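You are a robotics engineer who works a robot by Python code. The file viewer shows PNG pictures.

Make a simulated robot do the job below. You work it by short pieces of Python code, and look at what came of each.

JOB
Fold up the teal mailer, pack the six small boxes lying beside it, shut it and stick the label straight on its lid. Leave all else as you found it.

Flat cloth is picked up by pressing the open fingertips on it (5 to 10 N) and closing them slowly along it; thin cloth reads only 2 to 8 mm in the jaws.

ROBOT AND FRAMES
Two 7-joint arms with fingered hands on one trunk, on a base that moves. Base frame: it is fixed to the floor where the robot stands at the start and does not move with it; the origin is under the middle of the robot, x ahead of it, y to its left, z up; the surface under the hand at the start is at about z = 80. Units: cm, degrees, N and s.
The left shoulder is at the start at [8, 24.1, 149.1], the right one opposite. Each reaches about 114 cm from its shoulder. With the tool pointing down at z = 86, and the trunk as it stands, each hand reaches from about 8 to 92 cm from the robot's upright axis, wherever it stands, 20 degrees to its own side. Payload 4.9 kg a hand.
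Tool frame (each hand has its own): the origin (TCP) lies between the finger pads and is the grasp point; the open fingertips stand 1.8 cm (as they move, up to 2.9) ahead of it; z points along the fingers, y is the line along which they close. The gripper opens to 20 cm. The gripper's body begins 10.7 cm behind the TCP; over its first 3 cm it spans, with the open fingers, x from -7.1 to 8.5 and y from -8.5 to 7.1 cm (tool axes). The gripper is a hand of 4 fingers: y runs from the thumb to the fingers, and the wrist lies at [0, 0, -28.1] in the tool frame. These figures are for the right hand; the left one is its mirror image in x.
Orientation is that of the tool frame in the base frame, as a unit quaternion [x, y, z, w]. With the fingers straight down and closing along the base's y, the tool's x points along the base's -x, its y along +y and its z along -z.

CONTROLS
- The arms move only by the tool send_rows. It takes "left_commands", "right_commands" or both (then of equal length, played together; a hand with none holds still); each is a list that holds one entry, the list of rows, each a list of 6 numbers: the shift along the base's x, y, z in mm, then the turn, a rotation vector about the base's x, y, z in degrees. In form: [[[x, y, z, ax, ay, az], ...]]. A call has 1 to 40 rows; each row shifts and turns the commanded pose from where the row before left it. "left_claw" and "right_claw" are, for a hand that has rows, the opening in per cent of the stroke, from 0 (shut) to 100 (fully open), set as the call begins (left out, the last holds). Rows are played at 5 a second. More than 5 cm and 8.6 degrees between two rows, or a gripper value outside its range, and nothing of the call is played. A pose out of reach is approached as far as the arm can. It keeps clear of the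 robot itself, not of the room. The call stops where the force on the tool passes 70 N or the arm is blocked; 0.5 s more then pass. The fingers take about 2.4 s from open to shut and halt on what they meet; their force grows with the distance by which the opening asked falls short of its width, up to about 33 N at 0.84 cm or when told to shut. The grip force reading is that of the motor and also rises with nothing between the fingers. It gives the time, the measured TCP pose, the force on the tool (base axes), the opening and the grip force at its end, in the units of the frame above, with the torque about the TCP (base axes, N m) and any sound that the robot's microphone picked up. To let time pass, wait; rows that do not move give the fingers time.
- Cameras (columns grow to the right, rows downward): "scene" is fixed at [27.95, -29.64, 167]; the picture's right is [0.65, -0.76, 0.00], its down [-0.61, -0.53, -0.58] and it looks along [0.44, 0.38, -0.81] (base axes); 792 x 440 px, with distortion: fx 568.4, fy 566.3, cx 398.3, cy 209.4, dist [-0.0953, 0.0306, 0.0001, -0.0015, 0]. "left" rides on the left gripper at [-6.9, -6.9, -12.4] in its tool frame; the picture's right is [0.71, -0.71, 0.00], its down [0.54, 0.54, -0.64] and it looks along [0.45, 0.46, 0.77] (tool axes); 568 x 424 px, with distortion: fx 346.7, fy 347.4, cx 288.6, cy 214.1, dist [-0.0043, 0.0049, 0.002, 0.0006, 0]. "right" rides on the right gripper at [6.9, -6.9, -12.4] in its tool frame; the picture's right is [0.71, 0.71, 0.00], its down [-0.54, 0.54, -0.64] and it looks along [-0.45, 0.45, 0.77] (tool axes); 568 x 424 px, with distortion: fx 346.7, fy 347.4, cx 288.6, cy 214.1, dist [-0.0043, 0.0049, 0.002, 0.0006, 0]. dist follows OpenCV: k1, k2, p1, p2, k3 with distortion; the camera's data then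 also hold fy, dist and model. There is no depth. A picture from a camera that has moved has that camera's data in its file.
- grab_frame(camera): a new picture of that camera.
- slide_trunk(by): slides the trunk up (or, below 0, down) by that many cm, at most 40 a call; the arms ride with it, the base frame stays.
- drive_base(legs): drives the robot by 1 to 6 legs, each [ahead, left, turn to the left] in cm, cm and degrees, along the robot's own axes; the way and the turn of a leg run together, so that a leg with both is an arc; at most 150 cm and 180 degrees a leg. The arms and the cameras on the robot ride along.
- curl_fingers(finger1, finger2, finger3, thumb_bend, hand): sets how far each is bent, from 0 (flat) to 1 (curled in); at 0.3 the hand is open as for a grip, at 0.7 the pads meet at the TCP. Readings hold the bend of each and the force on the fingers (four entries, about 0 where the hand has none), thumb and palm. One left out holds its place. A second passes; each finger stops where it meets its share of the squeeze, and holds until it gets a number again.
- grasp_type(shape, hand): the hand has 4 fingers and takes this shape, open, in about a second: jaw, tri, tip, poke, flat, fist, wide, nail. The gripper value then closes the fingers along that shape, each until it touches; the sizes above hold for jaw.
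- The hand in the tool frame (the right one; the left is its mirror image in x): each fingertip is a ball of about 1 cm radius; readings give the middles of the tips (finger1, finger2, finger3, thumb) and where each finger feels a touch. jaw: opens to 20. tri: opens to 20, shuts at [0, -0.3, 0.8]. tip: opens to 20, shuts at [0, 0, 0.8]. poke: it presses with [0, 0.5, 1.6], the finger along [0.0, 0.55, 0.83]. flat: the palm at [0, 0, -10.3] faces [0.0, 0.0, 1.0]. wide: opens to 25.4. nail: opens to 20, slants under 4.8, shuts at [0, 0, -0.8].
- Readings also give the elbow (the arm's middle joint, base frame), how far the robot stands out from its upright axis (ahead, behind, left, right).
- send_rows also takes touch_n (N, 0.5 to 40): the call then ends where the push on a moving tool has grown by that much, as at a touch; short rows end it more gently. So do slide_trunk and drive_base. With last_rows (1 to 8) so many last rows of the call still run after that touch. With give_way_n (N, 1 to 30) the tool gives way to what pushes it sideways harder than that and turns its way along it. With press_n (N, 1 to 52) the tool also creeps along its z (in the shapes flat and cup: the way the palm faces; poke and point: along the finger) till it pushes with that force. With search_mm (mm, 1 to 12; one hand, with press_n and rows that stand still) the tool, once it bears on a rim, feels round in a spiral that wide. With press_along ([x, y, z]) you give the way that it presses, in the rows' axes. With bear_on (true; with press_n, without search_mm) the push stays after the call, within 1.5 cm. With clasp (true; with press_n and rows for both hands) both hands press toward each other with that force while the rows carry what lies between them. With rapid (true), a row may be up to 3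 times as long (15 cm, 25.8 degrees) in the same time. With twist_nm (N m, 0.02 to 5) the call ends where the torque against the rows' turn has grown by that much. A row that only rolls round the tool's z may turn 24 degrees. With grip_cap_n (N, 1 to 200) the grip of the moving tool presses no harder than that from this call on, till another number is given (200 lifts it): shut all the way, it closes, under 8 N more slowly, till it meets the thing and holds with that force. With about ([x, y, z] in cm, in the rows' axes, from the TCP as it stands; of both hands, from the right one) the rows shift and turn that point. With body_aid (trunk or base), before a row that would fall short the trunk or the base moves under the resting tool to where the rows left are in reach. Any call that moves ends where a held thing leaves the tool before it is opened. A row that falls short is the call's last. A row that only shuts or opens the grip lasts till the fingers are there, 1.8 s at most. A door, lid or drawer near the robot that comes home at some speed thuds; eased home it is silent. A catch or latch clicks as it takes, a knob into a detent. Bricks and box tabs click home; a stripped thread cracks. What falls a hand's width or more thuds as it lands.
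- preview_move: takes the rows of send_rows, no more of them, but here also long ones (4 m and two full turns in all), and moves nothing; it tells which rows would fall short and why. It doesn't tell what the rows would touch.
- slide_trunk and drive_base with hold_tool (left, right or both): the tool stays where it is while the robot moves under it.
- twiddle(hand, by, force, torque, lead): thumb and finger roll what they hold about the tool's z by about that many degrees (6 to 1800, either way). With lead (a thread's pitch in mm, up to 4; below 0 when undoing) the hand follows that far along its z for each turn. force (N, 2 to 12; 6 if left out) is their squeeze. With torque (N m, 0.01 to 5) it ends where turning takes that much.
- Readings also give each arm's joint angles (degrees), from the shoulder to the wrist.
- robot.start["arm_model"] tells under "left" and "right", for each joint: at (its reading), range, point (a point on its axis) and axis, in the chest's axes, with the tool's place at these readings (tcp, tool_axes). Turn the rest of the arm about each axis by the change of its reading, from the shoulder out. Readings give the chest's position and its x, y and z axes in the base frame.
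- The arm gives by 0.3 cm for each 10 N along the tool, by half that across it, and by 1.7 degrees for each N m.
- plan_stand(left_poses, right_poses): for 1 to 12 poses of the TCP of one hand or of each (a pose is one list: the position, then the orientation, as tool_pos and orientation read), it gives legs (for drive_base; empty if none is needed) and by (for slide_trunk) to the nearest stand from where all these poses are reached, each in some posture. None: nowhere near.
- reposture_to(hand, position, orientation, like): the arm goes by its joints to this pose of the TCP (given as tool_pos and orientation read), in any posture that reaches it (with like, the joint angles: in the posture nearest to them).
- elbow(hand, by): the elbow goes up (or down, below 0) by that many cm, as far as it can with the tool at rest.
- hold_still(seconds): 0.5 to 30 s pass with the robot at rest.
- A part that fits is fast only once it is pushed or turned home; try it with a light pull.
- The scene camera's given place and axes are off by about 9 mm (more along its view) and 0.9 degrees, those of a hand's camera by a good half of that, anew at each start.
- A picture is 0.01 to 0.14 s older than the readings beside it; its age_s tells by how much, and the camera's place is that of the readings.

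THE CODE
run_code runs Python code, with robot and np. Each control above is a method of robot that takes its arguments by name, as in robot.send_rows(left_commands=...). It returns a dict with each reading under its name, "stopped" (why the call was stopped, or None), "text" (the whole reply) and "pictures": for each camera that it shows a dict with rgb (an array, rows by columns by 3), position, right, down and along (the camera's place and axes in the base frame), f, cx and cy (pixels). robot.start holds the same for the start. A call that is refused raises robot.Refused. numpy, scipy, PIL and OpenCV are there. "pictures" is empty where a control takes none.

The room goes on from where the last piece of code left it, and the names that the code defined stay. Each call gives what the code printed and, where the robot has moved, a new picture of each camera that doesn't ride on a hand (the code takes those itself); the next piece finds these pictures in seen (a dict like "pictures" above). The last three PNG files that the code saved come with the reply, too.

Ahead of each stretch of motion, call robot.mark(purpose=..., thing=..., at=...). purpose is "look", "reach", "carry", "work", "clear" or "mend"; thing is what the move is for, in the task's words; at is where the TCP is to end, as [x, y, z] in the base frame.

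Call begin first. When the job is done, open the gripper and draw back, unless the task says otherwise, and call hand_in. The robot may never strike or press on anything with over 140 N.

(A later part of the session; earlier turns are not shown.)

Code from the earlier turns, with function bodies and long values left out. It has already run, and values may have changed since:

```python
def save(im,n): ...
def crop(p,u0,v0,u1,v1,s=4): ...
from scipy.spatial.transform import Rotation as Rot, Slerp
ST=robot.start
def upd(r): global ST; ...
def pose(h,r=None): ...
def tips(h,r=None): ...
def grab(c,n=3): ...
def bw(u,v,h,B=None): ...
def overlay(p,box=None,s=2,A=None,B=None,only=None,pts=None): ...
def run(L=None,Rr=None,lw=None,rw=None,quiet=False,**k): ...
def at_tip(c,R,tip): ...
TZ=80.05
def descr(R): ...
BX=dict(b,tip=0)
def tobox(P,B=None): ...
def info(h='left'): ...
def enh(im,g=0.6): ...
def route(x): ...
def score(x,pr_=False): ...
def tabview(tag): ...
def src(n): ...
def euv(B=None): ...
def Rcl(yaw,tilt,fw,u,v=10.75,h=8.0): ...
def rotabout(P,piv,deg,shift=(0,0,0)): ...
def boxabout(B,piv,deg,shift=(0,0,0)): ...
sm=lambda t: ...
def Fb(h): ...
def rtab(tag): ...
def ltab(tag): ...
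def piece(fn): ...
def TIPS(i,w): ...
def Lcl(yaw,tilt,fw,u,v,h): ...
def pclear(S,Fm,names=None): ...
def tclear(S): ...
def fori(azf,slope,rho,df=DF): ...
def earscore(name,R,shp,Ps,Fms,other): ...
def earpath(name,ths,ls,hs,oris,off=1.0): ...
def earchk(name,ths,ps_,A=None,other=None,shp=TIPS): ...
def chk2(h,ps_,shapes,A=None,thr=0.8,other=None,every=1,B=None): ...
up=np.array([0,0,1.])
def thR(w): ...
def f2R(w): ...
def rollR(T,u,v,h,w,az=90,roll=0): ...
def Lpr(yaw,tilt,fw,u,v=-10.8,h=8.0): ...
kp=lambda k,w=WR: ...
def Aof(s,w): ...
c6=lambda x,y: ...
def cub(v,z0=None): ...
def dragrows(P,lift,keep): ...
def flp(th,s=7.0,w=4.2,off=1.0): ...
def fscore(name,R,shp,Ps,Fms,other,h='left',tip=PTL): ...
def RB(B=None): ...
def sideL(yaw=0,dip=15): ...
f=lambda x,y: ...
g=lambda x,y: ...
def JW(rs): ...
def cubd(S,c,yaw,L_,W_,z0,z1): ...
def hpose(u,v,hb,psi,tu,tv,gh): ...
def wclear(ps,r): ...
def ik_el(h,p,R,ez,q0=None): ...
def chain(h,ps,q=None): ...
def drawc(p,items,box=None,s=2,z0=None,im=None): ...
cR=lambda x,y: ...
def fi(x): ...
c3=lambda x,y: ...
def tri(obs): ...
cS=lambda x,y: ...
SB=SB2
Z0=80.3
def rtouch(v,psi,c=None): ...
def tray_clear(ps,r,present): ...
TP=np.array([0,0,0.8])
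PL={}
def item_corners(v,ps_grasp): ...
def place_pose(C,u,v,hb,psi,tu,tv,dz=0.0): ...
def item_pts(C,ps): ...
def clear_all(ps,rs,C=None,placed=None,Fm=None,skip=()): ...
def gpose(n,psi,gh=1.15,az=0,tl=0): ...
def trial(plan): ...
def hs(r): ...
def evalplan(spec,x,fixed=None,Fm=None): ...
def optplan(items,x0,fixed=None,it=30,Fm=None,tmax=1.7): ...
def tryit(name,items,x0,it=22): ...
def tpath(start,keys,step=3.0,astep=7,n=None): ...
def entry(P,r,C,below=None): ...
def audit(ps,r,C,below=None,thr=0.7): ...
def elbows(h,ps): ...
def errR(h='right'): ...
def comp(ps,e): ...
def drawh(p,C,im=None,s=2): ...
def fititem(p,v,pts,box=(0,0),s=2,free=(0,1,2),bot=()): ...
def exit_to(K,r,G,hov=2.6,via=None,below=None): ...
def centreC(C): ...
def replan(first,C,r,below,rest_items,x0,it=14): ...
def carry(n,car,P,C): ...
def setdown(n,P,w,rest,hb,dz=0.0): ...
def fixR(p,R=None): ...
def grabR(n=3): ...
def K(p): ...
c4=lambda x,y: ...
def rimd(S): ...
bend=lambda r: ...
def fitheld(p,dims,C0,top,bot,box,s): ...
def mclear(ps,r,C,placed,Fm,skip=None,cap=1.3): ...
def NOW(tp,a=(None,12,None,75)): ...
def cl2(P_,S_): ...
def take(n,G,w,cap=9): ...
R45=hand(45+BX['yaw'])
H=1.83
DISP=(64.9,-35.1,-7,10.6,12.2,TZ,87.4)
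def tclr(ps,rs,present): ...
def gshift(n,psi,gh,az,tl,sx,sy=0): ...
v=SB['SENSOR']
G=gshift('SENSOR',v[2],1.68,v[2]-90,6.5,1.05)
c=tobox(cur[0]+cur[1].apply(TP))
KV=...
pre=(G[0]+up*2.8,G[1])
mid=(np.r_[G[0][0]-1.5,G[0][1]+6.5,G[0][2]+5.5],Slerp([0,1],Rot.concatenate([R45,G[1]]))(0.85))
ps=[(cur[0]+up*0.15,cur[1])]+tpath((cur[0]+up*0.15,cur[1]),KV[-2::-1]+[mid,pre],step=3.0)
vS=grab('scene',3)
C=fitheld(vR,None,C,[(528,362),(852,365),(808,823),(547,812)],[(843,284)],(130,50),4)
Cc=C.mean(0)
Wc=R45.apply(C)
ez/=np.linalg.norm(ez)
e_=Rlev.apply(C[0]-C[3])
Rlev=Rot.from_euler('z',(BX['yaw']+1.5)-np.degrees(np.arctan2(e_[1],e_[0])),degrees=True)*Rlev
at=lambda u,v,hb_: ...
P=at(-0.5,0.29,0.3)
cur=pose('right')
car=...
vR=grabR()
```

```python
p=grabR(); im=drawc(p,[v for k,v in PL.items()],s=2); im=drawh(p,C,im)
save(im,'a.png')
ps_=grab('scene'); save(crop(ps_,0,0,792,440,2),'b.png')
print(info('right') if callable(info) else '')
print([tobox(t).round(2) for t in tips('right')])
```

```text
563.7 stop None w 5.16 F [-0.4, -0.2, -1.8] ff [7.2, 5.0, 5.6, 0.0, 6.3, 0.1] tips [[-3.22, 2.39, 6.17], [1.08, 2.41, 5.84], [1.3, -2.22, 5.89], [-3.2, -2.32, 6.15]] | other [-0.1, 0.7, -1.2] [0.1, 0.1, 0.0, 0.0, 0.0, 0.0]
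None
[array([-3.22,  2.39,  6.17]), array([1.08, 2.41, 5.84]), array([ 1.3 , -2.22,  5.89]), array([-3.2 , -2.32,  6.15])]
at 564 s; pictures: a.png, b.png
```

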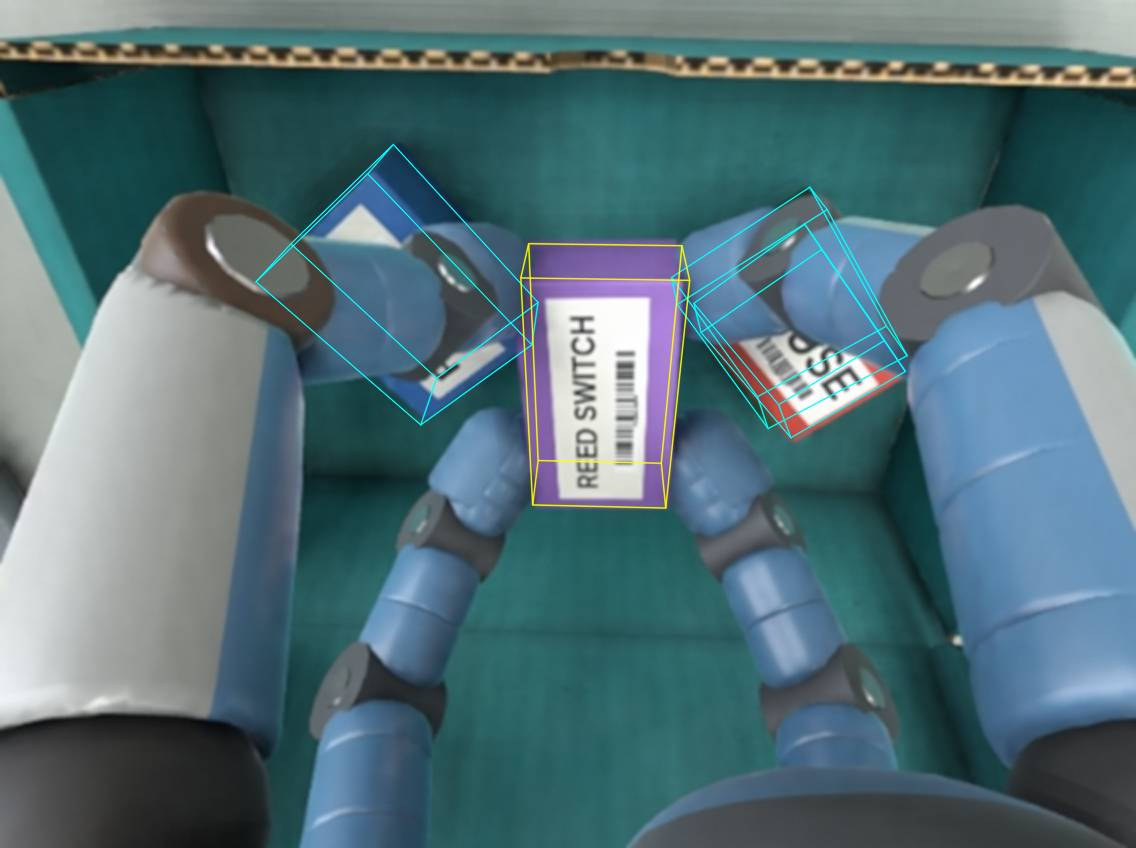

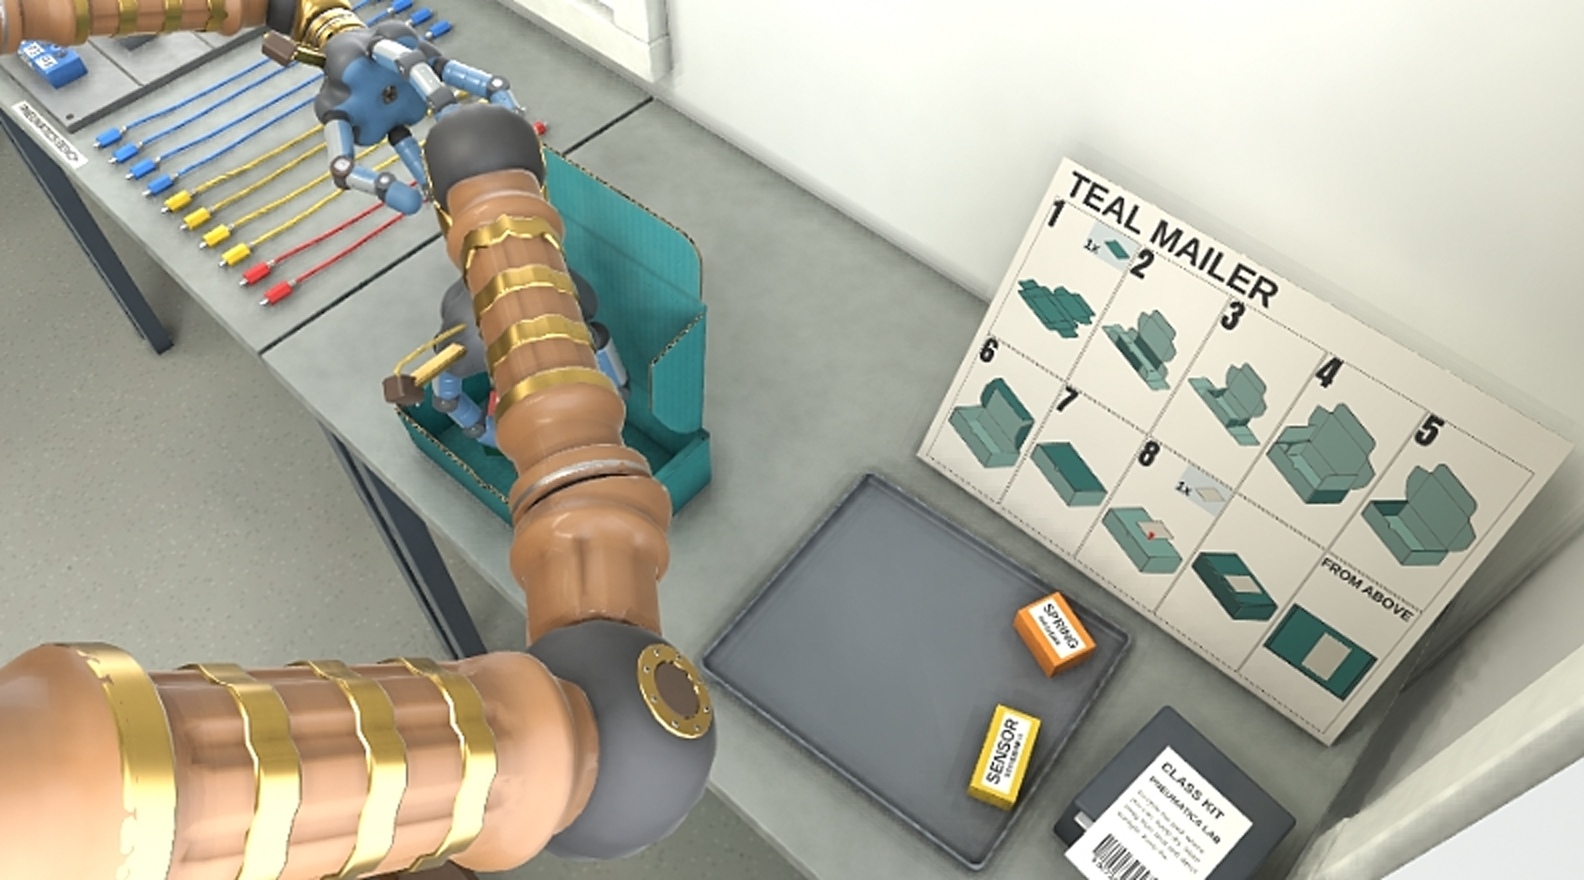

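```python
for v in (0.3,0.38,0.46):
    P=at(-0.5,v,0.3)
    print(v,'closed',clear_all(P,3.15,C))
    for r in (3.9,4.1,4.35): print('   ',r,clear_all(P,r,None))
print(ST['right_fingertips'],errR()[0])
print(tobox(pose('right')[1].apply(C)+pose('right')[0]).round(2))
```

```text
0.3 closed {'FITTING:f3.2': 0.03, 'SEAL:f2.2': 0.2, 'FITTING:item': 0.4, 'SEAL:item': 0.55}
    3.9 {'SEAL:f2.2': 0.1, 'FITTING:f3.2': 0.11, 'FUSE:f2.1': 0.56, 'front:f1.0': 0.76}
    4.1 {'SEAL:f2.2': 0.07, 'FITTING:f3.2': 0.14, 'FUSE:f2.1': 0.54, 'front:f1.0': 0.68}
    4.35 {'SEAL:f2.2': 0.04, 'FITTING:f3.2': 0.17, 'FUSE:f2.1': 0.54, 'front:f1.0': 0.58}
0.38 closed {'FITTING:f3.2': 0.08, 'SEAL:f2.2': 0.14, 'FITTING:item': 0.46, 'SEAL:item': 0.5}
    3.9 {'SEAL:f2.2': 0.03, 'FITTING:f3.2': 0.17, 'FUSE:f2.1': 0.5, 'front:f1.0': 0.76}
    4.1 {'SEAL:f2.2': 0.01, 'FITTING:f3.2': 0.19, 'FUSE:f2.1': 0.48, 'front:f1.0': 0.68}
    4.35 {'SEAL:f2.2': -0.03, 'FITTING:f3.2': 0.22, 'FUSE:f2.1': 0.48, 'front:f1.0': 0.58}
0.46 closed {'SEAL:f2.2': 0.08, 'FITTING:f3.2': 0.13, 'SEAL:item': 0.45, 'FUSE:f2.1': 0.49}
    3.9 {'SEAL:f2.2': -0.03, 'FITTING:f3.2': 0.22, 'FUSE:f2.1': 0.44, 'front:f1.0': 0.76}
    4.1 {'SEAL:f2.2': -0.06, 'FITTING:f3.2': 0.24, 'FUSE:f2.1': 0.43, 'front:f1.0': 0.68}
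    4.35 {'SEAL:f2.2': -0.09, 'FITTING:f3.2': 0.27, 'FUSE:f2.1': 0.43, 'front:f1.0': 0.58}
[[3.24, 0.12, 0.62], [0.12, 3.09, 0.69], [-3.22, -0.12, 0.71], [-0.01, -3.29, 0.71]] [-0.21 -0.24 -0.19]
[[ 2.57  2.    6.44]
 [ 2.65 -1.49  6.4 ]
 [-3.78 -1.64  6.43]
 [-3.86  1.86  6.47]
 [ 2.56  2.02  4.61]
 [ 2.64 -1.47  4.57]
 [-3.79 -1.62  4.61]
 [-3.87  1.88  4.65]]
at 564 s; pictures: none, as the robot has not moved
```

```python
P=at(-0.5,0.36,0.3)
robot.mark(purpose='carry',thing='REED SWITCH box',at=[round(float(x),1) for x in P[0]])
r=run(None,comp([at(-0.5,0.36,h) for h in (3.9,3.3,2.7,2.1,1.5,1.0,0.6,0.3)],errR()),quiet=True,touch_n=2.5); info('right'); print(r['stopped'],pose('right')[0]-P[0])
print(tobox(pose('right')[1].apply(C)+pose('right')[0]).round(2))
p=grabR(); im=drawc(p,[v for k,v in PL.items()],s=2); im=drawh(p,C,im); save(im,'a.png')
```

```text
565.9 stop None w 5.14 F [0.9, 0.3, -0.6] ff [7.3, 5.3, 5.5, 0.0, 6.5, 0.0] tips [[-2.99, 2.65, 1.86], [1.31, 2.7, 1.58], [1.58, -1.93, 1.69], [-2.93, -2.06, 1.92]] | other [0.2, -0.5, 0.4] [0.1, 0.0, 0.0, 0.0, 0.1, 0.0]
None [0.14 0.11 0.06]
[[ 2.8   2.32  2.19]
 [ 2.91 -1.18  2.2 ]
 [-3.52 -1.38  2.18]
 [-3.63  2.11  2.17]
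 [ 2.8   2.31  0.37]
 [ 2.92 -1.18  0.38]
 [-3.51 -1.39  0.36]
 [-3.63  2.1   0.35]]
at 566 s; pictures: scene, a.png
```

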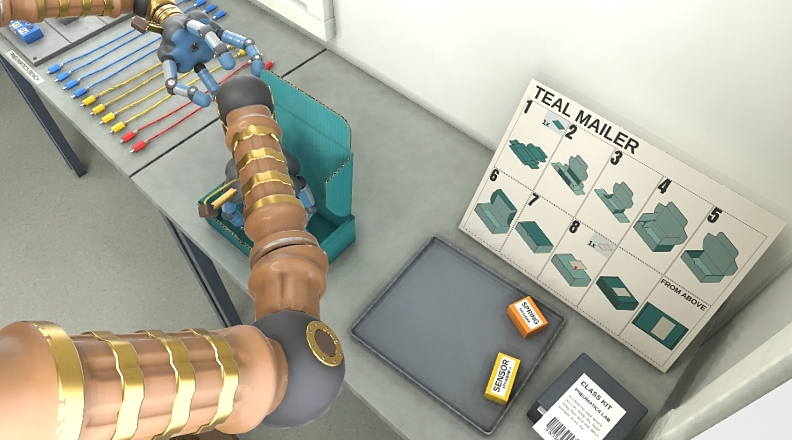

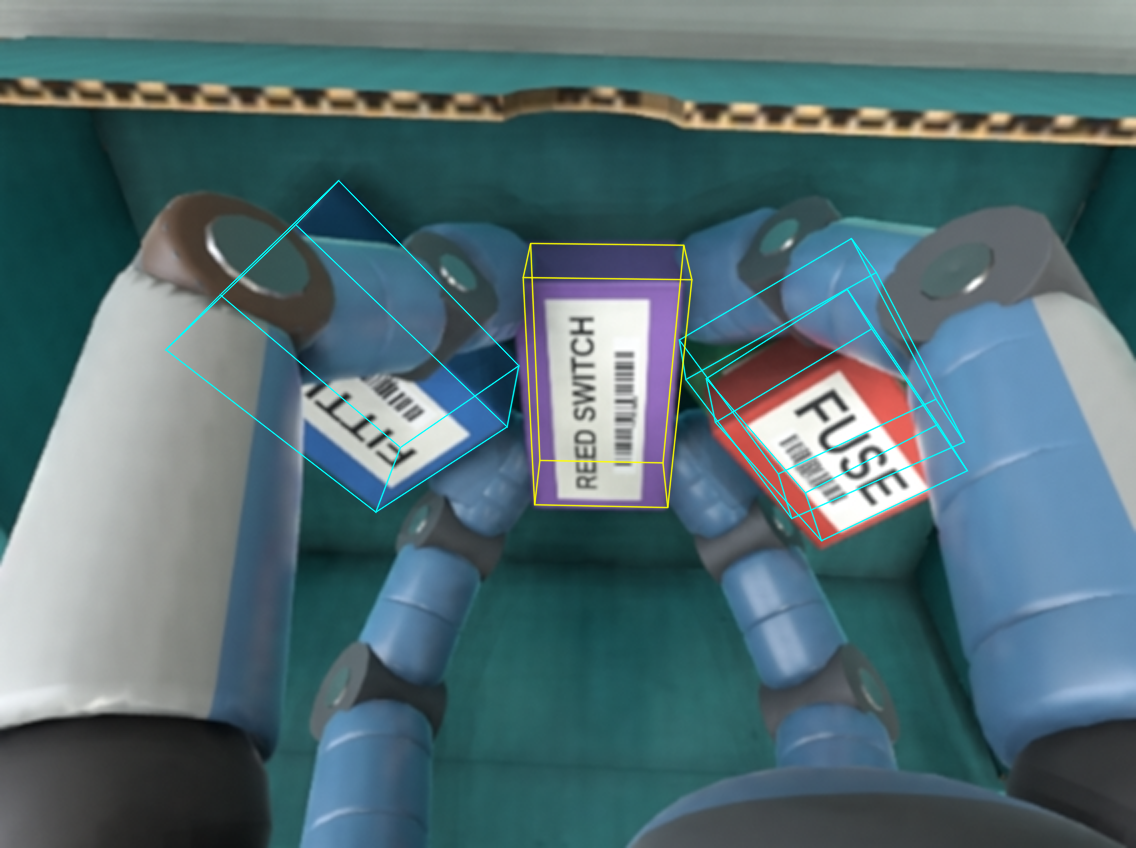

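```python
W_=pose('right')[1].apply(C)+pose('right')[0]; e=W_[4]-W_[7]
robot.mark(purpose='clear',thing='REED SWITCH box',at=[round(float(x),1) for x in pose('right')[0]])
upd(robot.send_rows(right_commands=[[[0]*6]*2],right_claw=33.5)); info('right'); print(ST['right_fingertips'],ST.get('right_touch'))
c=W_[4:].mean(0); PL['REED']=np.r_[c[:2],np.degrees(np.arctan2(e[1],e[0])),SB['REED'][3:6],TZ+0.3]; print(PL['REED'])
p=grabR(); im=drawc(p,[v for k,v in PL.items()],s=2); save(im,'a.png')
```

```text
567.2 stop None w 6.67 F [-0.1, -0.2, -0.2] ff [0.0, 0.0, 0.1, 0.0, 0.1, 0.0] tips [[-3.84, 3.28, 1.75], [2.22, 3.57, 1.41], [2.35, -2.49, 1.57], [-3.67, -2.82, 1.82]] | other [0.1, 0.6, 0.6] [0.0, 0.1, 0.0, 0.0, 0.0, 0.0]
[[4.26, 0.0, 0.78], [0.01, 4.34, 0.81], [-4.2, -0.02, 0.83], [-0.01, -4.36, 0.88]] None
[57.85 24.68  2.97  6.43  3.5   1.83 80.35]
at 567 s; pictures: scene, a.png
```

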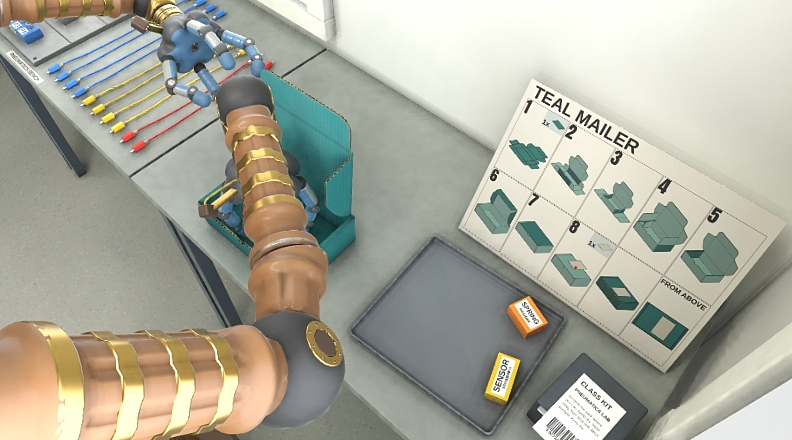

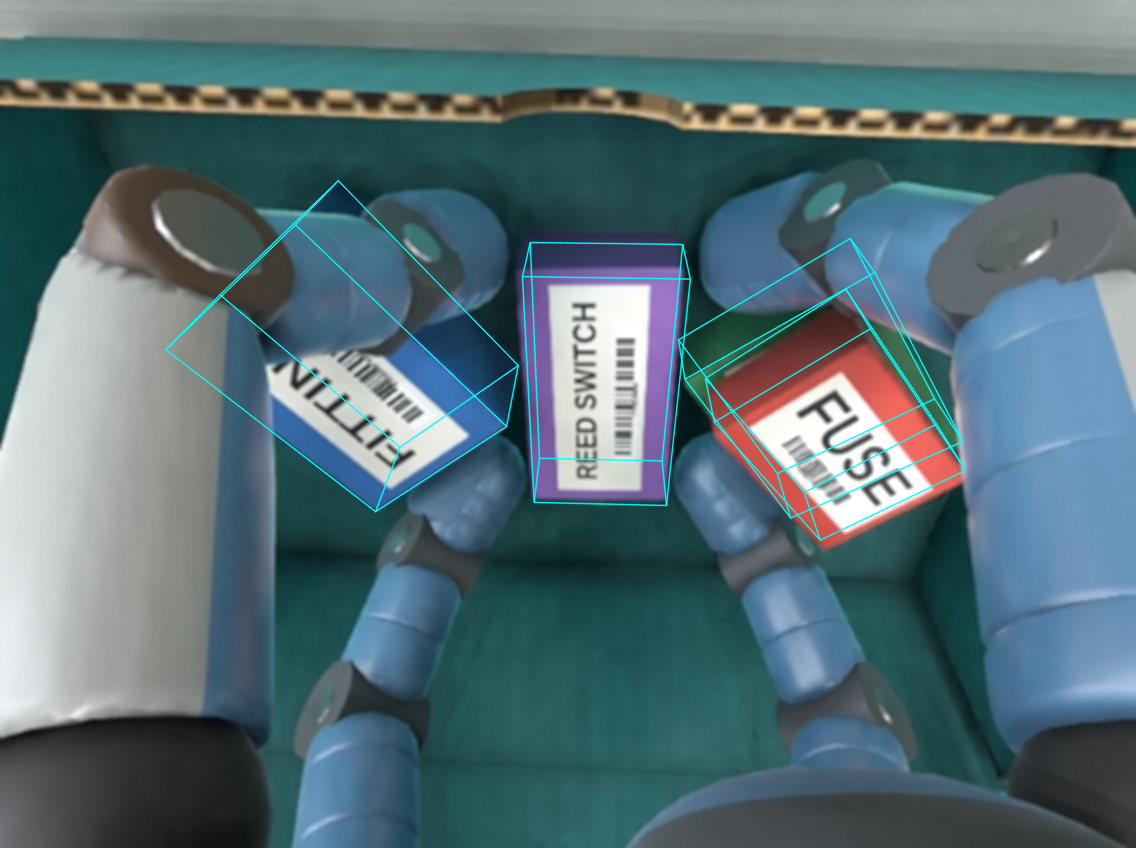

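```python
sc=grab('scene'); save(drawc(sc,[np.r_[SB[n][:6],Z0] for n in('SENSOR','SPRING')],(440,270,620,440),6),'b.png')
print([tobox(k[0]+k[1].apply(TP)).round(1).tolist() for k in KV])
n='SENSOR'; yaw=SB[n][2]; G=gshift(n,yaw,1.68,yaw-90,6.5,1.05)
cur=pose('right')
K2=KV[:-3]+[(cur[0]+up*5.2,cur[1]),(cur[0]+up*2.4,cur[1]),cur]
print([tobox(k[0]+k[1].apply(TP)).round(1).tolist() for k in K2])
ps=exit_to(K2,4.35,G,hov=2.8); print(len(ps))
ps48=exit_to(K2,4.8,G,hov=2.8)
print(Z0, [tobox(k[0]+k[1].apply(TP)).round(1).tolist() for k in ps])
```

```text
[[-6.0, -15.0, 10.2], [-5.6, -7.5, 10.3], [-1.4, -0.9, 9.0], [-0.8, 0.3, 6.0], [-0.8, 0.3, 3.6], [-0.8, 0.3, 1.6]]
[[-6.0, -15.0, 10.2], [-5.6, -7.5, 10.3], [-1.4, -0.9, 9.0], [-0.7, 0.4, 6.9], [-0.7, 0.4, 4.1], [-0.7, 0.4, 1.7]]
  rows 23 tight [(0, 0.14), (0, 0.4)]
  elbow min y -31.1 q6 -103 ik 0.0
22
  rows 23 tight [(0, 0.07), (0, 0.33), (4, 0.57)]
  elbow min y -31.1 q6 -103 ik 0.0
80.3 [[-0.7, 0.4, 3.1], [-0.7, 0.4, 5.9], [-1.1, -0.3, 8.4], [-2.2, -2.1, 9.5], [-4.1, -4.3, 10.0], [-5.5, -6.8, 10.3], [-5.7, -9.3, 10.3], [-5.9, -12.1, 10.3], [-6.0, -14.8, 10.2], [-5.9, -17.4, 10.1], [-5.5, -20.1, 10.1], [-4.9, -22.7, 10.0], [-4.1, -25.4, 9.8], [-3.2, -28.0, 9.7], [-2.2, -30.6, 9.5], [-1.2, -33.2, 9.2], [-0.3, -35.7, 8.9], [0.5, -38.1, 8.6], [1.2, -40.5, 8.1], [1.9, -42.7, 6.8], [2.4, -44.5, 5.4], [2.6, -45.3, 4.7]]
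at 567 s; pictures: b.png
```

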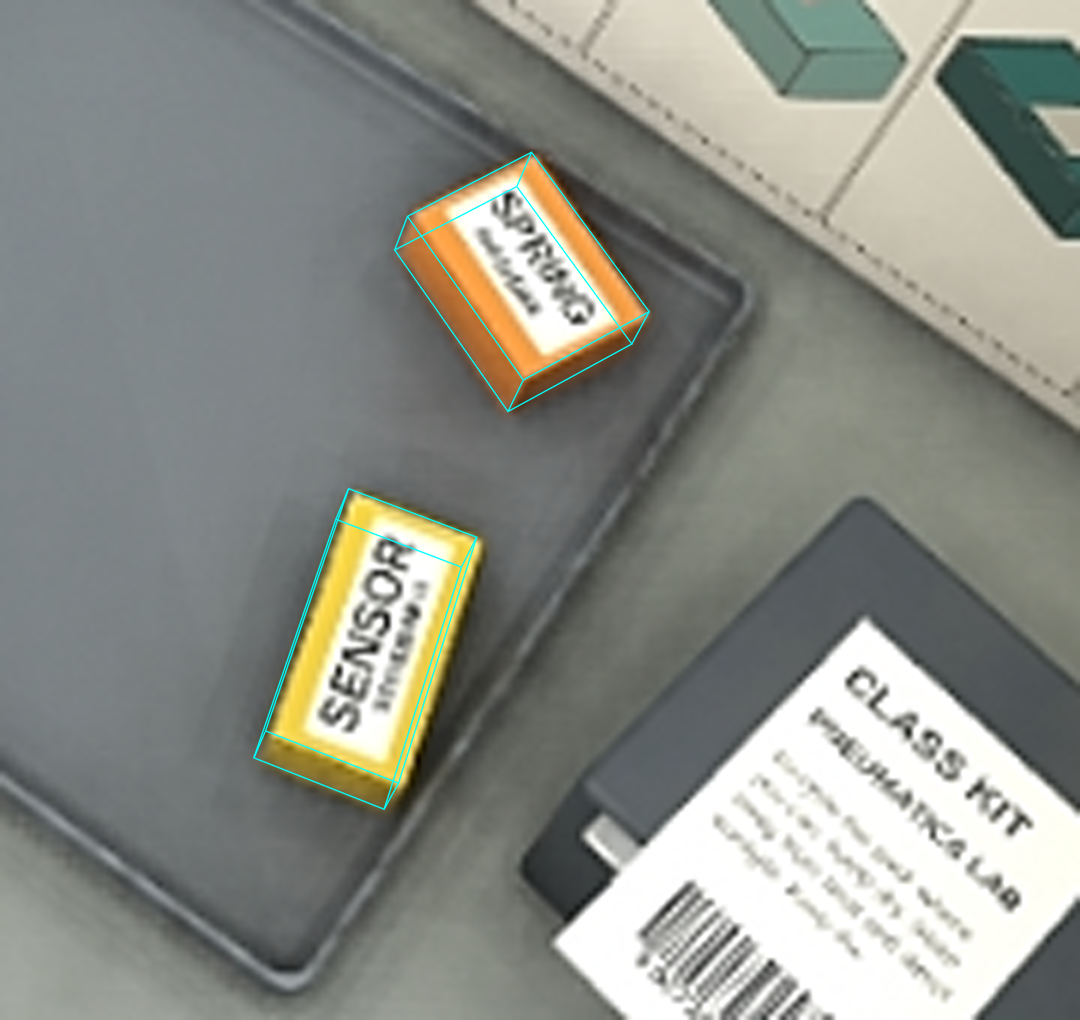

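```python
for q in ps[-6:]: print(tclr(q,[4.35]*4,['SENSOR','SPRING']))
print(tclr(G,[4.8]*4,['SENSOR','SPRING']))
ok=all(min(list(tclr(q,[4.35]*4,['SENSOR','SPRING']).values())+[1])>0.3 for q in ps[-6:])
if ok:
    robot.mark(purpose='reach',thing='SENSOR box',at=[round(float(x),1) for x in G[0]])
    run(None,comp(ps,errR()),quiet=True); info('right'); print(ST['right_elbow'],pose('right')[0]-ps[-1][0])
    vR=grabR(); save(drawc(vR,[np.r_[SB[n][:6],Z0] for n in('SENSOR','SPRING')],None,2),'a.png')
    sc=grab('scene'); save(drawc(sc,PL.values(),(170,120,380,290),5),'b.png')
```

```text
{}
{}
{}
{}
{}
{}
{'rim:f3.2': 0.15, 'disp:f3.1': 0.35, 'floor:f1.2': -0.01, 'SENSOR:f2.2': 0.39}
572.1 stop None w 6.67 F [0.0, -0.2, -0.3] ff [0.1, 0.1, 0.1, 0.0, 0.1, 0.0] tips [[1.3, -41.39, 4.34], [6.7, -44.15, 4.8], [3.76, -49.42, 5.31], [-1.61, -46.73, 4.79]] | other [-0.3, 0.5, 0.1] [0.0, 0.0, 0.0, 0.1, 0.0, 0.0]
[21.23, -30.86, 116.77] [-0.06 -0.1   0.11]
at 572 s; pictures: scene, a.png, b.png
```

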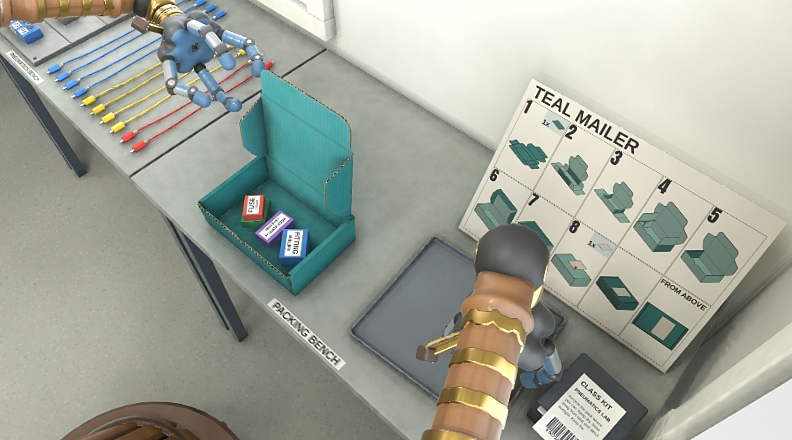

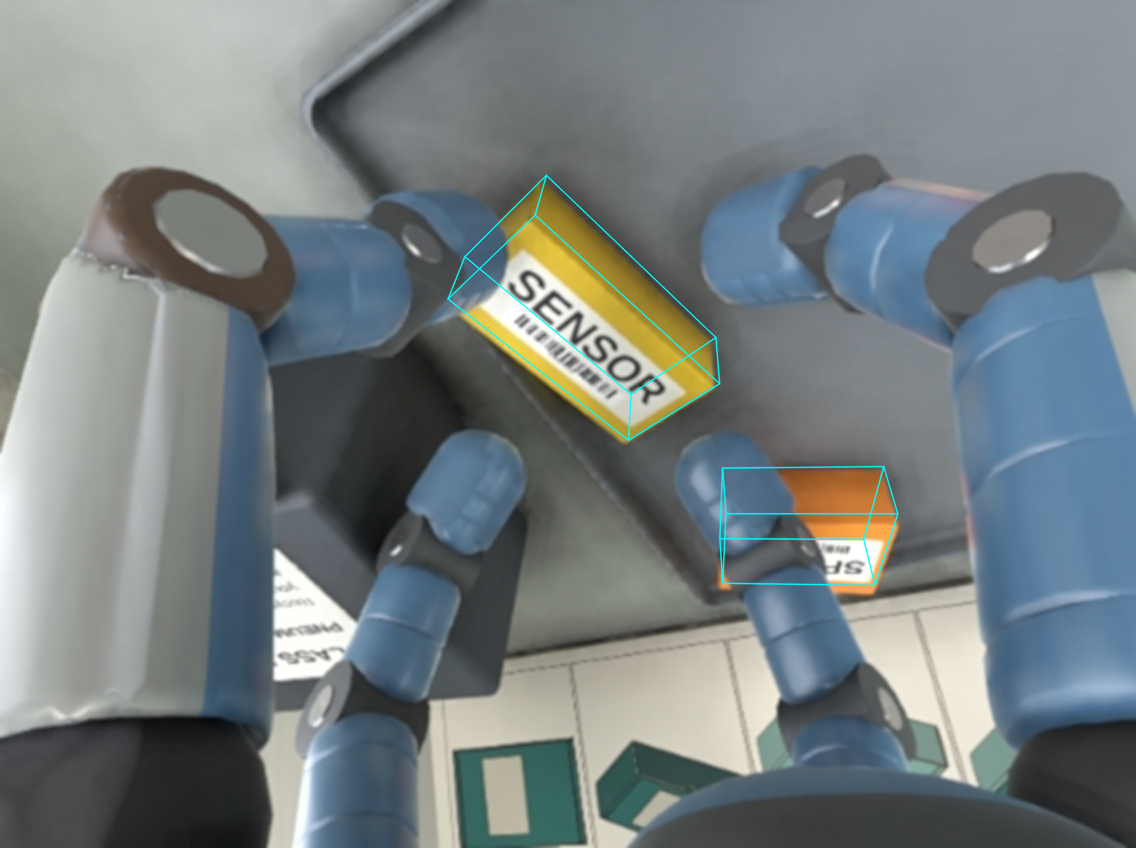

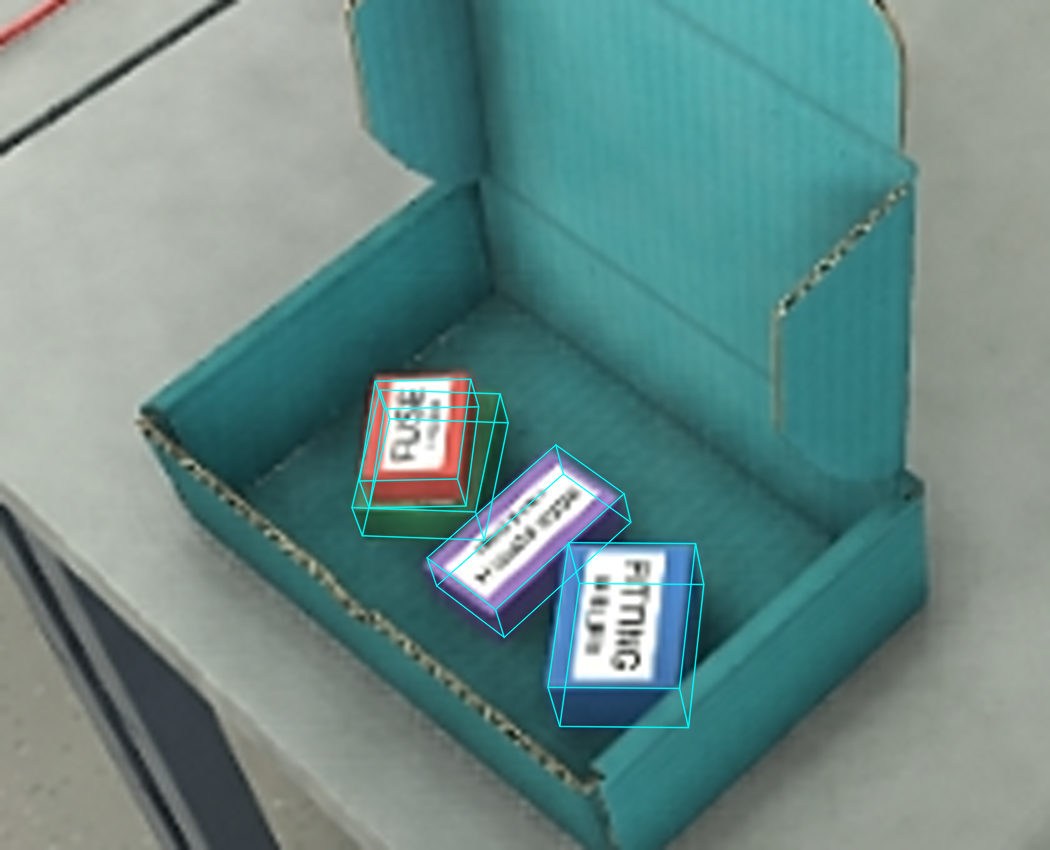

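```python
take('SENSOR',G,7.6,9)
vR=grabR(); save(drawc(vR,[np.r_[SB[n][:6],Z0] for n in('SENSOR','SPRING')],None,2),'a.png')
```

```text
573.2 stop None w 7.61 F [-0.5, 2.2, 4.9] ff [3.0, 0.0, 2.9, 0.0, 0.0, 0.0] tips [[1.3, -40.66, 1.4], [7.27, -43.73, 1.99], [4.22, -49.44, 2.51], [-1.9, -46.44, 1.94]] | other [0.1, -0.8, -0.1] [0.1, 0.0, 0.0, 0.1, 0.0, 0.1]
[0.06 0.24 0.04]
575.3 stop None w 5.62 F [-0.1, 0.3, 1.1] ff [0.0, 0.2, 0.1, 0.0, 0.1, 0.0] tips [[2.0, -43.33, 1.45], [7.02, -43.89, 1.83], [3.72, -48.78, 2.07], [-1.46, -46.54, 1.66]] | other [-0.2, 0.4, -1.1] [0.0, 0.1, 0.0, 0.1, 0.0, 0.0]
[[2.03, -0.05, 0.89], [-0.02, 4.58, 0.76], [-3.72, -0.02, 0.91], [-0.02, -4.3, 0.89]] None 0.0
at 575 s; pictures: scene, a.png
```

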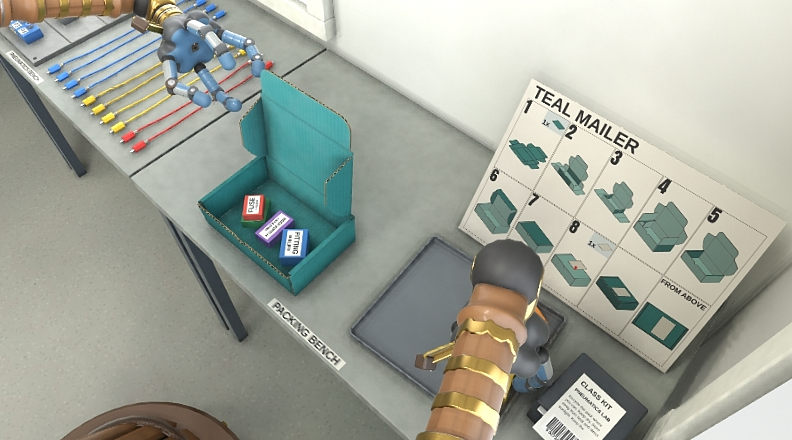

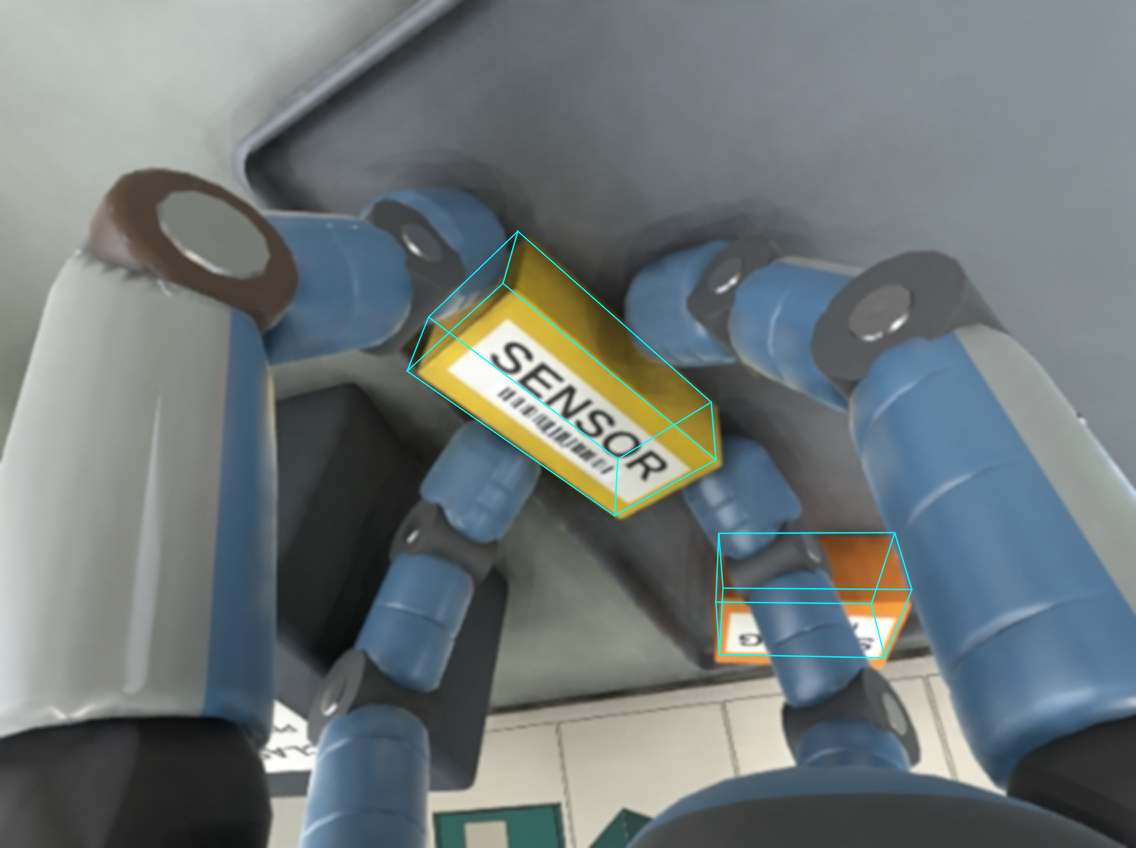

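```python
r=upd(robot.send_rows(right_commands=[[[0]*6]*3])); info('right'); print(ST['right_fingertips'],ST.get('right_touch'),ST['right_grasp_force']); print(r['text'][:1500])
vR=grabR(); save(drawc(vR,[np.r_[SB[n][:6],Z0] for n in('SENSOR','SPRING')],None,2),'a.png')
```

```text
576.0 stop None w 5.53 F [0.4, 0.5, 0.1] ff [7.4, 7.1, 7.9, 0.0, 7.3, 0.0] tips [[2.27, -43.84, 1.77], [6.89, -43.91, 1.83], [3.61, -48.65, 2.21], [-1.21, -46.42, 1.85]] | other [0.4, -0.3, 0.7] [0.0, 0.0, 0.0, 0.0, 0.1, 0.0]
[[1.45, 0.06, 0.61], [0.01, 4.45, 0.73], [-3.56, -0.09, 0.73], [0.02, -4.03, 0.67]] [[0.61, -0.04, 0.75], [-0.01, 3.67, 0.73], [-2.93, -0.01, 0.73], [0.01, -3.41, 0.81]] 9.0
clock: 576.0
left_tool_pos: [68.13, 45.69, 96.8]
left_orientation: [0.564, 0.525, -0.466, 0.435]
left_wrist_force: [0.4, -0.3, 0.7]
left_mean force: [0.08, 0.06, 0.01]
left_wrist_torque: [0.01, -0.01, 0.03]
left_grip_width: 8.86
left_grasp_force: 0.1
left_shape: jaw
left_bend: [0.52, 0.52, 0.52, 0.52]
left_finger forces: [0.0, 0.0, 0.0, 0.0, 0.1, 0.0]
left_fingertips: [[-5.41, -0.01, 0.78], [-0.03, 5.38, 0.84], [5.52, -0.01, 0.76], [0.03, -5.49, 0.92]]
left_joint angles: [53.4, 50.6, -88.3, 49.2, 136.7, -87.4, -23.7]
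left_elbow: [32.73, 71.1, 121.1]
right_tool_pos: [61.73, -20.88, 82.59]
right_orientation: [0.584, 0.81, -0.031, 0.047]
right_wrist_force: [0.4, 0.5, 0.1]
right_mean force: [0.1, 0.18, 0.19]
right_wrist_torque: [-0.02, 0.02, -0.03]
right_grip_width: 5.53
right_grasp_force: 9.0
right_shape: jaw
right_bend: [0.69, 0.57, 0.6, 0.57]
right_finger forces: [7.4, 7.1, 7.9, 0.0, 7.3, 0.0]
right_fingertips: [[1.45, 0.06, 0.61], [0.01, 4.45, 0.73], [-3.56, -0.09, 0.73], [0.02, -4.03, 0.67]]
right_touch: [[0.61, -0.04, 0.75], [-0.01, 3.67, 0.73], [-2.93, -0.01, 0.73], [0.01, -3.41, 0.81]]
right_joint angles: [73.4, 42.7, -95.3, 90.8, 36.0, -86.9, 2.9]
right_elbow: [20.63, -29.97, 115.9]
right joints allow a turn about the tool's z of: [200.0, -200.0]
trunk travel left (down, up): [-50.9, 33.1]
robot x, y, heading: [0.52, 21.89, -0.1]
stands out: [77.8, 30.0, 59.7, 60.8]
chest position: [1.06, 21.81, 149.3]
chest axes: [[1.0, -0.0015, -0.0041], [0.0015, 1.0, 0.0], [0.0041, 0.
at 576 s; pictures: scene, a.png
```

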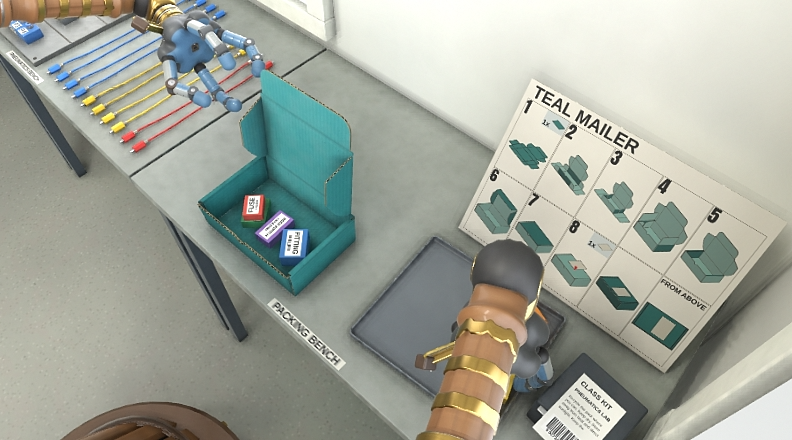

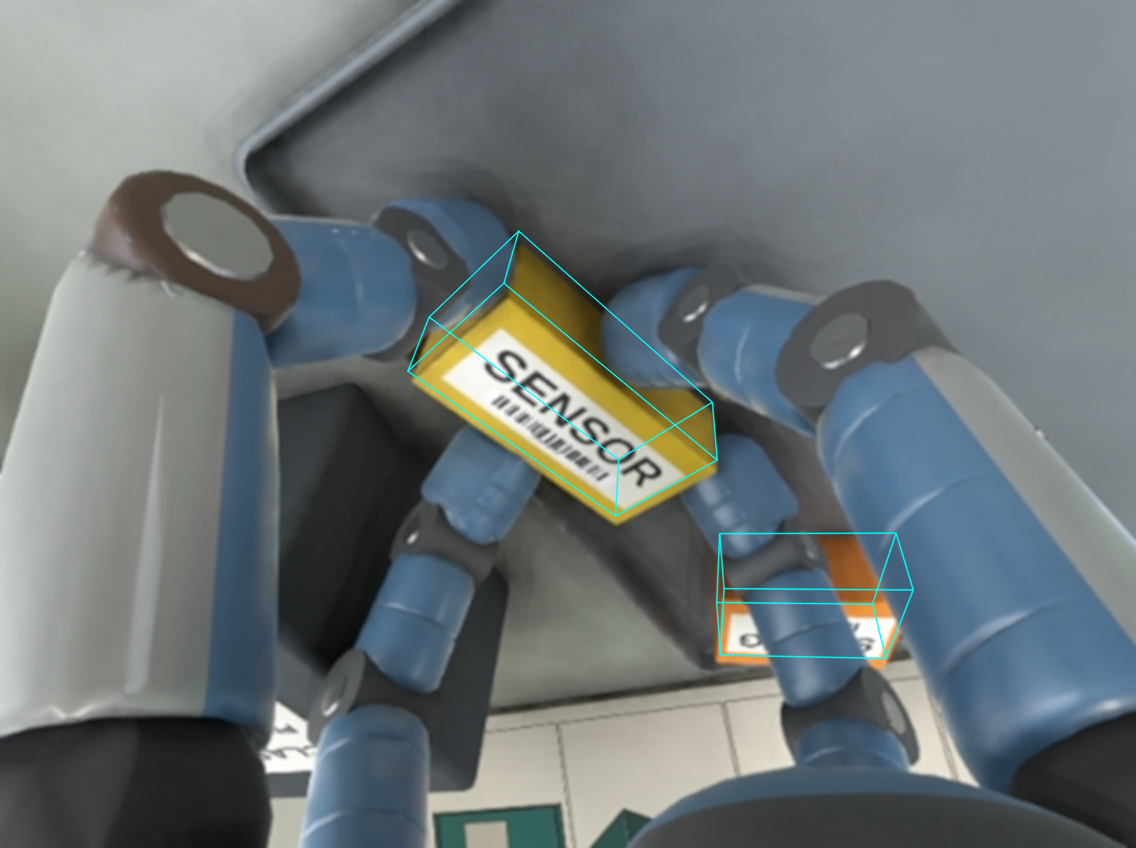

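```python
C0=centreC(item_corners(SB['SENSOR'],pose('right')))
C=fitheld(vR,None,C0,[(411,380),(617,524),(717,468),(507,289)],[(519,243),(712,406)],(0,0),2)
print(C.round(2)); save(drawh(vR,C),'a.png')
print(pose('right')[1].apply(C).round(2)+pose('right')[0])
for psi in (45,135,-45):
  for v in (-4.6,-5.2):
    for tv in (0,-7,-12):
        P,rest=place_pose(C,-0.9,v,PL['FITTING'][6]+PL['FITTING'][5]-TZ,psi,0,tv); print(psi,v,tv,np.round(rest,1),clear_all(P,4.8,None,skip=('FITTING',)))
```

```text
centre [-1.16  0.13] [-1.05 -0.06]
[2, 1, 0, 3, 7, 4] [-0.06  0.03  0.02] [-0.7 -1.8 -0.3] 1.6
[[ 0.45  3.61  0.15]
 [-3.01  3.64  0.43]
 [-3.06 -3.31  0.49]
 [ 0.4  -3.34  0.21]
 [ 0.62  3.63  2.26]
 [-2.84  3.66  2.55]
 [-2.89 -3.3   2.6 ]
 [ 0.57 -3.32  2.32]]
[[ 65.02 -19.33  82.4 ]
 [ 66.15 -22.62  82.51]
 [ 59.57 -24.87  82.43]
 [ 58.45 -21.58  82.32]
 [ 65.07 -19.39  80.29]
 [ 66.19 -22.67  80.4 ]
 [ 59.61 -24.92  80.32]
 [ 58.49 -21.64  80.21]]
45 -4.6 0 [57.4 19.6 46.6] {'dustR:f3.0': -0.36, 'front:f1.1': 0.15, 'r1R:f3.1': 1.05, 'r2R:f3.1': 1.05}
45 -4.6 -7 [57.4 19.6 46.4] {'front:f1.1': 0.08, 'dustR:f3.0': 0.23, 'REED:f2.2': 1.15, 'r1R:f3.1': 1.58}
45 -4.6 -12 [57.4 19.6 46.3] {'front:f1.1': -0.03, 'dustR:f3.0': 0.86, 'REED:f2.2': 1.1, 'r1R:f3.1': 2.1}
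45 -5.2 0 [57.4 19.  46.6] {'dustR:f3.0': -0.67, 'front:f1.1': 0.15, 'r2R:f3.1': 0.47, 'r1R:f3.1': 0.48}
45 -5.2 -7 [57.4 19.  46.4] {'dustR:f3.0': -0.33, 'front:f1.1': 0.08, 'r1R:f3.1': 0.99, 'r2R:f3.1': 0.99}
45 -5.2 -12 [57.4 19.  46.3] {'front:f1.1': -0.03, 'dustR:f3.0': 0.27, 'REED:f2.2': 1.1, 'r1R:f3.1': 1.54}
135 -4.6 0 [ 57.4  19.6 136.6] {'dustR:f4.0': -0.85, 'r2R:f1.1': -0.52, 'r1R:f1.1': -0.51, 'front:f2.1': 0.39}
135 -4.6 -7 [ 57.4  19.6 136.4] {'dustR:f4.0': -1.22, 'r1R:f1.1': 0.28, 'r2R:f1.1': 0.28, 'front:f2.1': 0.39}
135 -4.6 -12 [ 57.4  19.6 136.2] {'dustR:f4.0': -0.75, 'front:f2.1': 0.4, 'r1R:f1.2': 1.0, 'r2R:f1.2': 1.0}
135 -5.2 0 [ 57.4  19.  136.6] {'r2R:f1.1': -1.12, 'r1R:f1.1': -1.08, 'dustR:f4.0': -0.46, 'front:f2.1': 0.39}
135 -5.2 -7 [ 57.4  19.  136.4] {'dustR:f4.0': -1.1, 'r1R:f1.1': -0.15, 'r2R:f1.1': -0.15, 'front:f2.1': 0.39}
135 -5.2 -12 [ 57.4  19.  136.2] {'dustR:f4.0': -1.34, 'front:f2.1': 0.4, 'r1R:f1.2': 0.43, 'r2R:f1.2': 0.43}
-45 -4.6 0 [ 57.4  19.6 -43.4] {'dustR:f2.0': -0.41, 'r1R:f3.1': 1.26, 'r2R:f3.1': 1.26, 'REED:f4.2': 1.54}
-45 -4.6 -7 [ 57.4  19.6 -43.2] {'dustR:f2.0': 0.5, 'REED:f4.2': 1.17, 'r1R:f2.1': 1.81, 'r2R:f3.1': 1.81}
-45 -4.6 -12 [ 57.4  19.6 -43.1] {'REED:f4.2': 1.1, 'dustR:f2.0': 1.21, 'front:f4.1': 1.78, 'lid:f1.0': 1.91}
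-45 -5.2 0 [ 57.4  19.  -43.4] {'dustR:f2.0': -1.01, 'r2R:f3.1': 0.71, 'r1R:f2.1': 0.71, 'REED:f4.2': 1.55}
-45 -5.2 -7 [ 57.4  19.  -43.2] {'dustR:f2.0': -0.1, 'REED:f4.2': 1.17, 'r1R:f2.1': 1.22, 'r2R:f3.1': 1.22}
-45 -5.2 -12 [ 57.4  19.  -43.1] {'dustR:f2.0': 0.62, 'REED:f4.2': 1.1, 'r1R:f3.1': 1.76, 'r2R:f3.1': 1.76}
at 576 s; pictures: a.png
```

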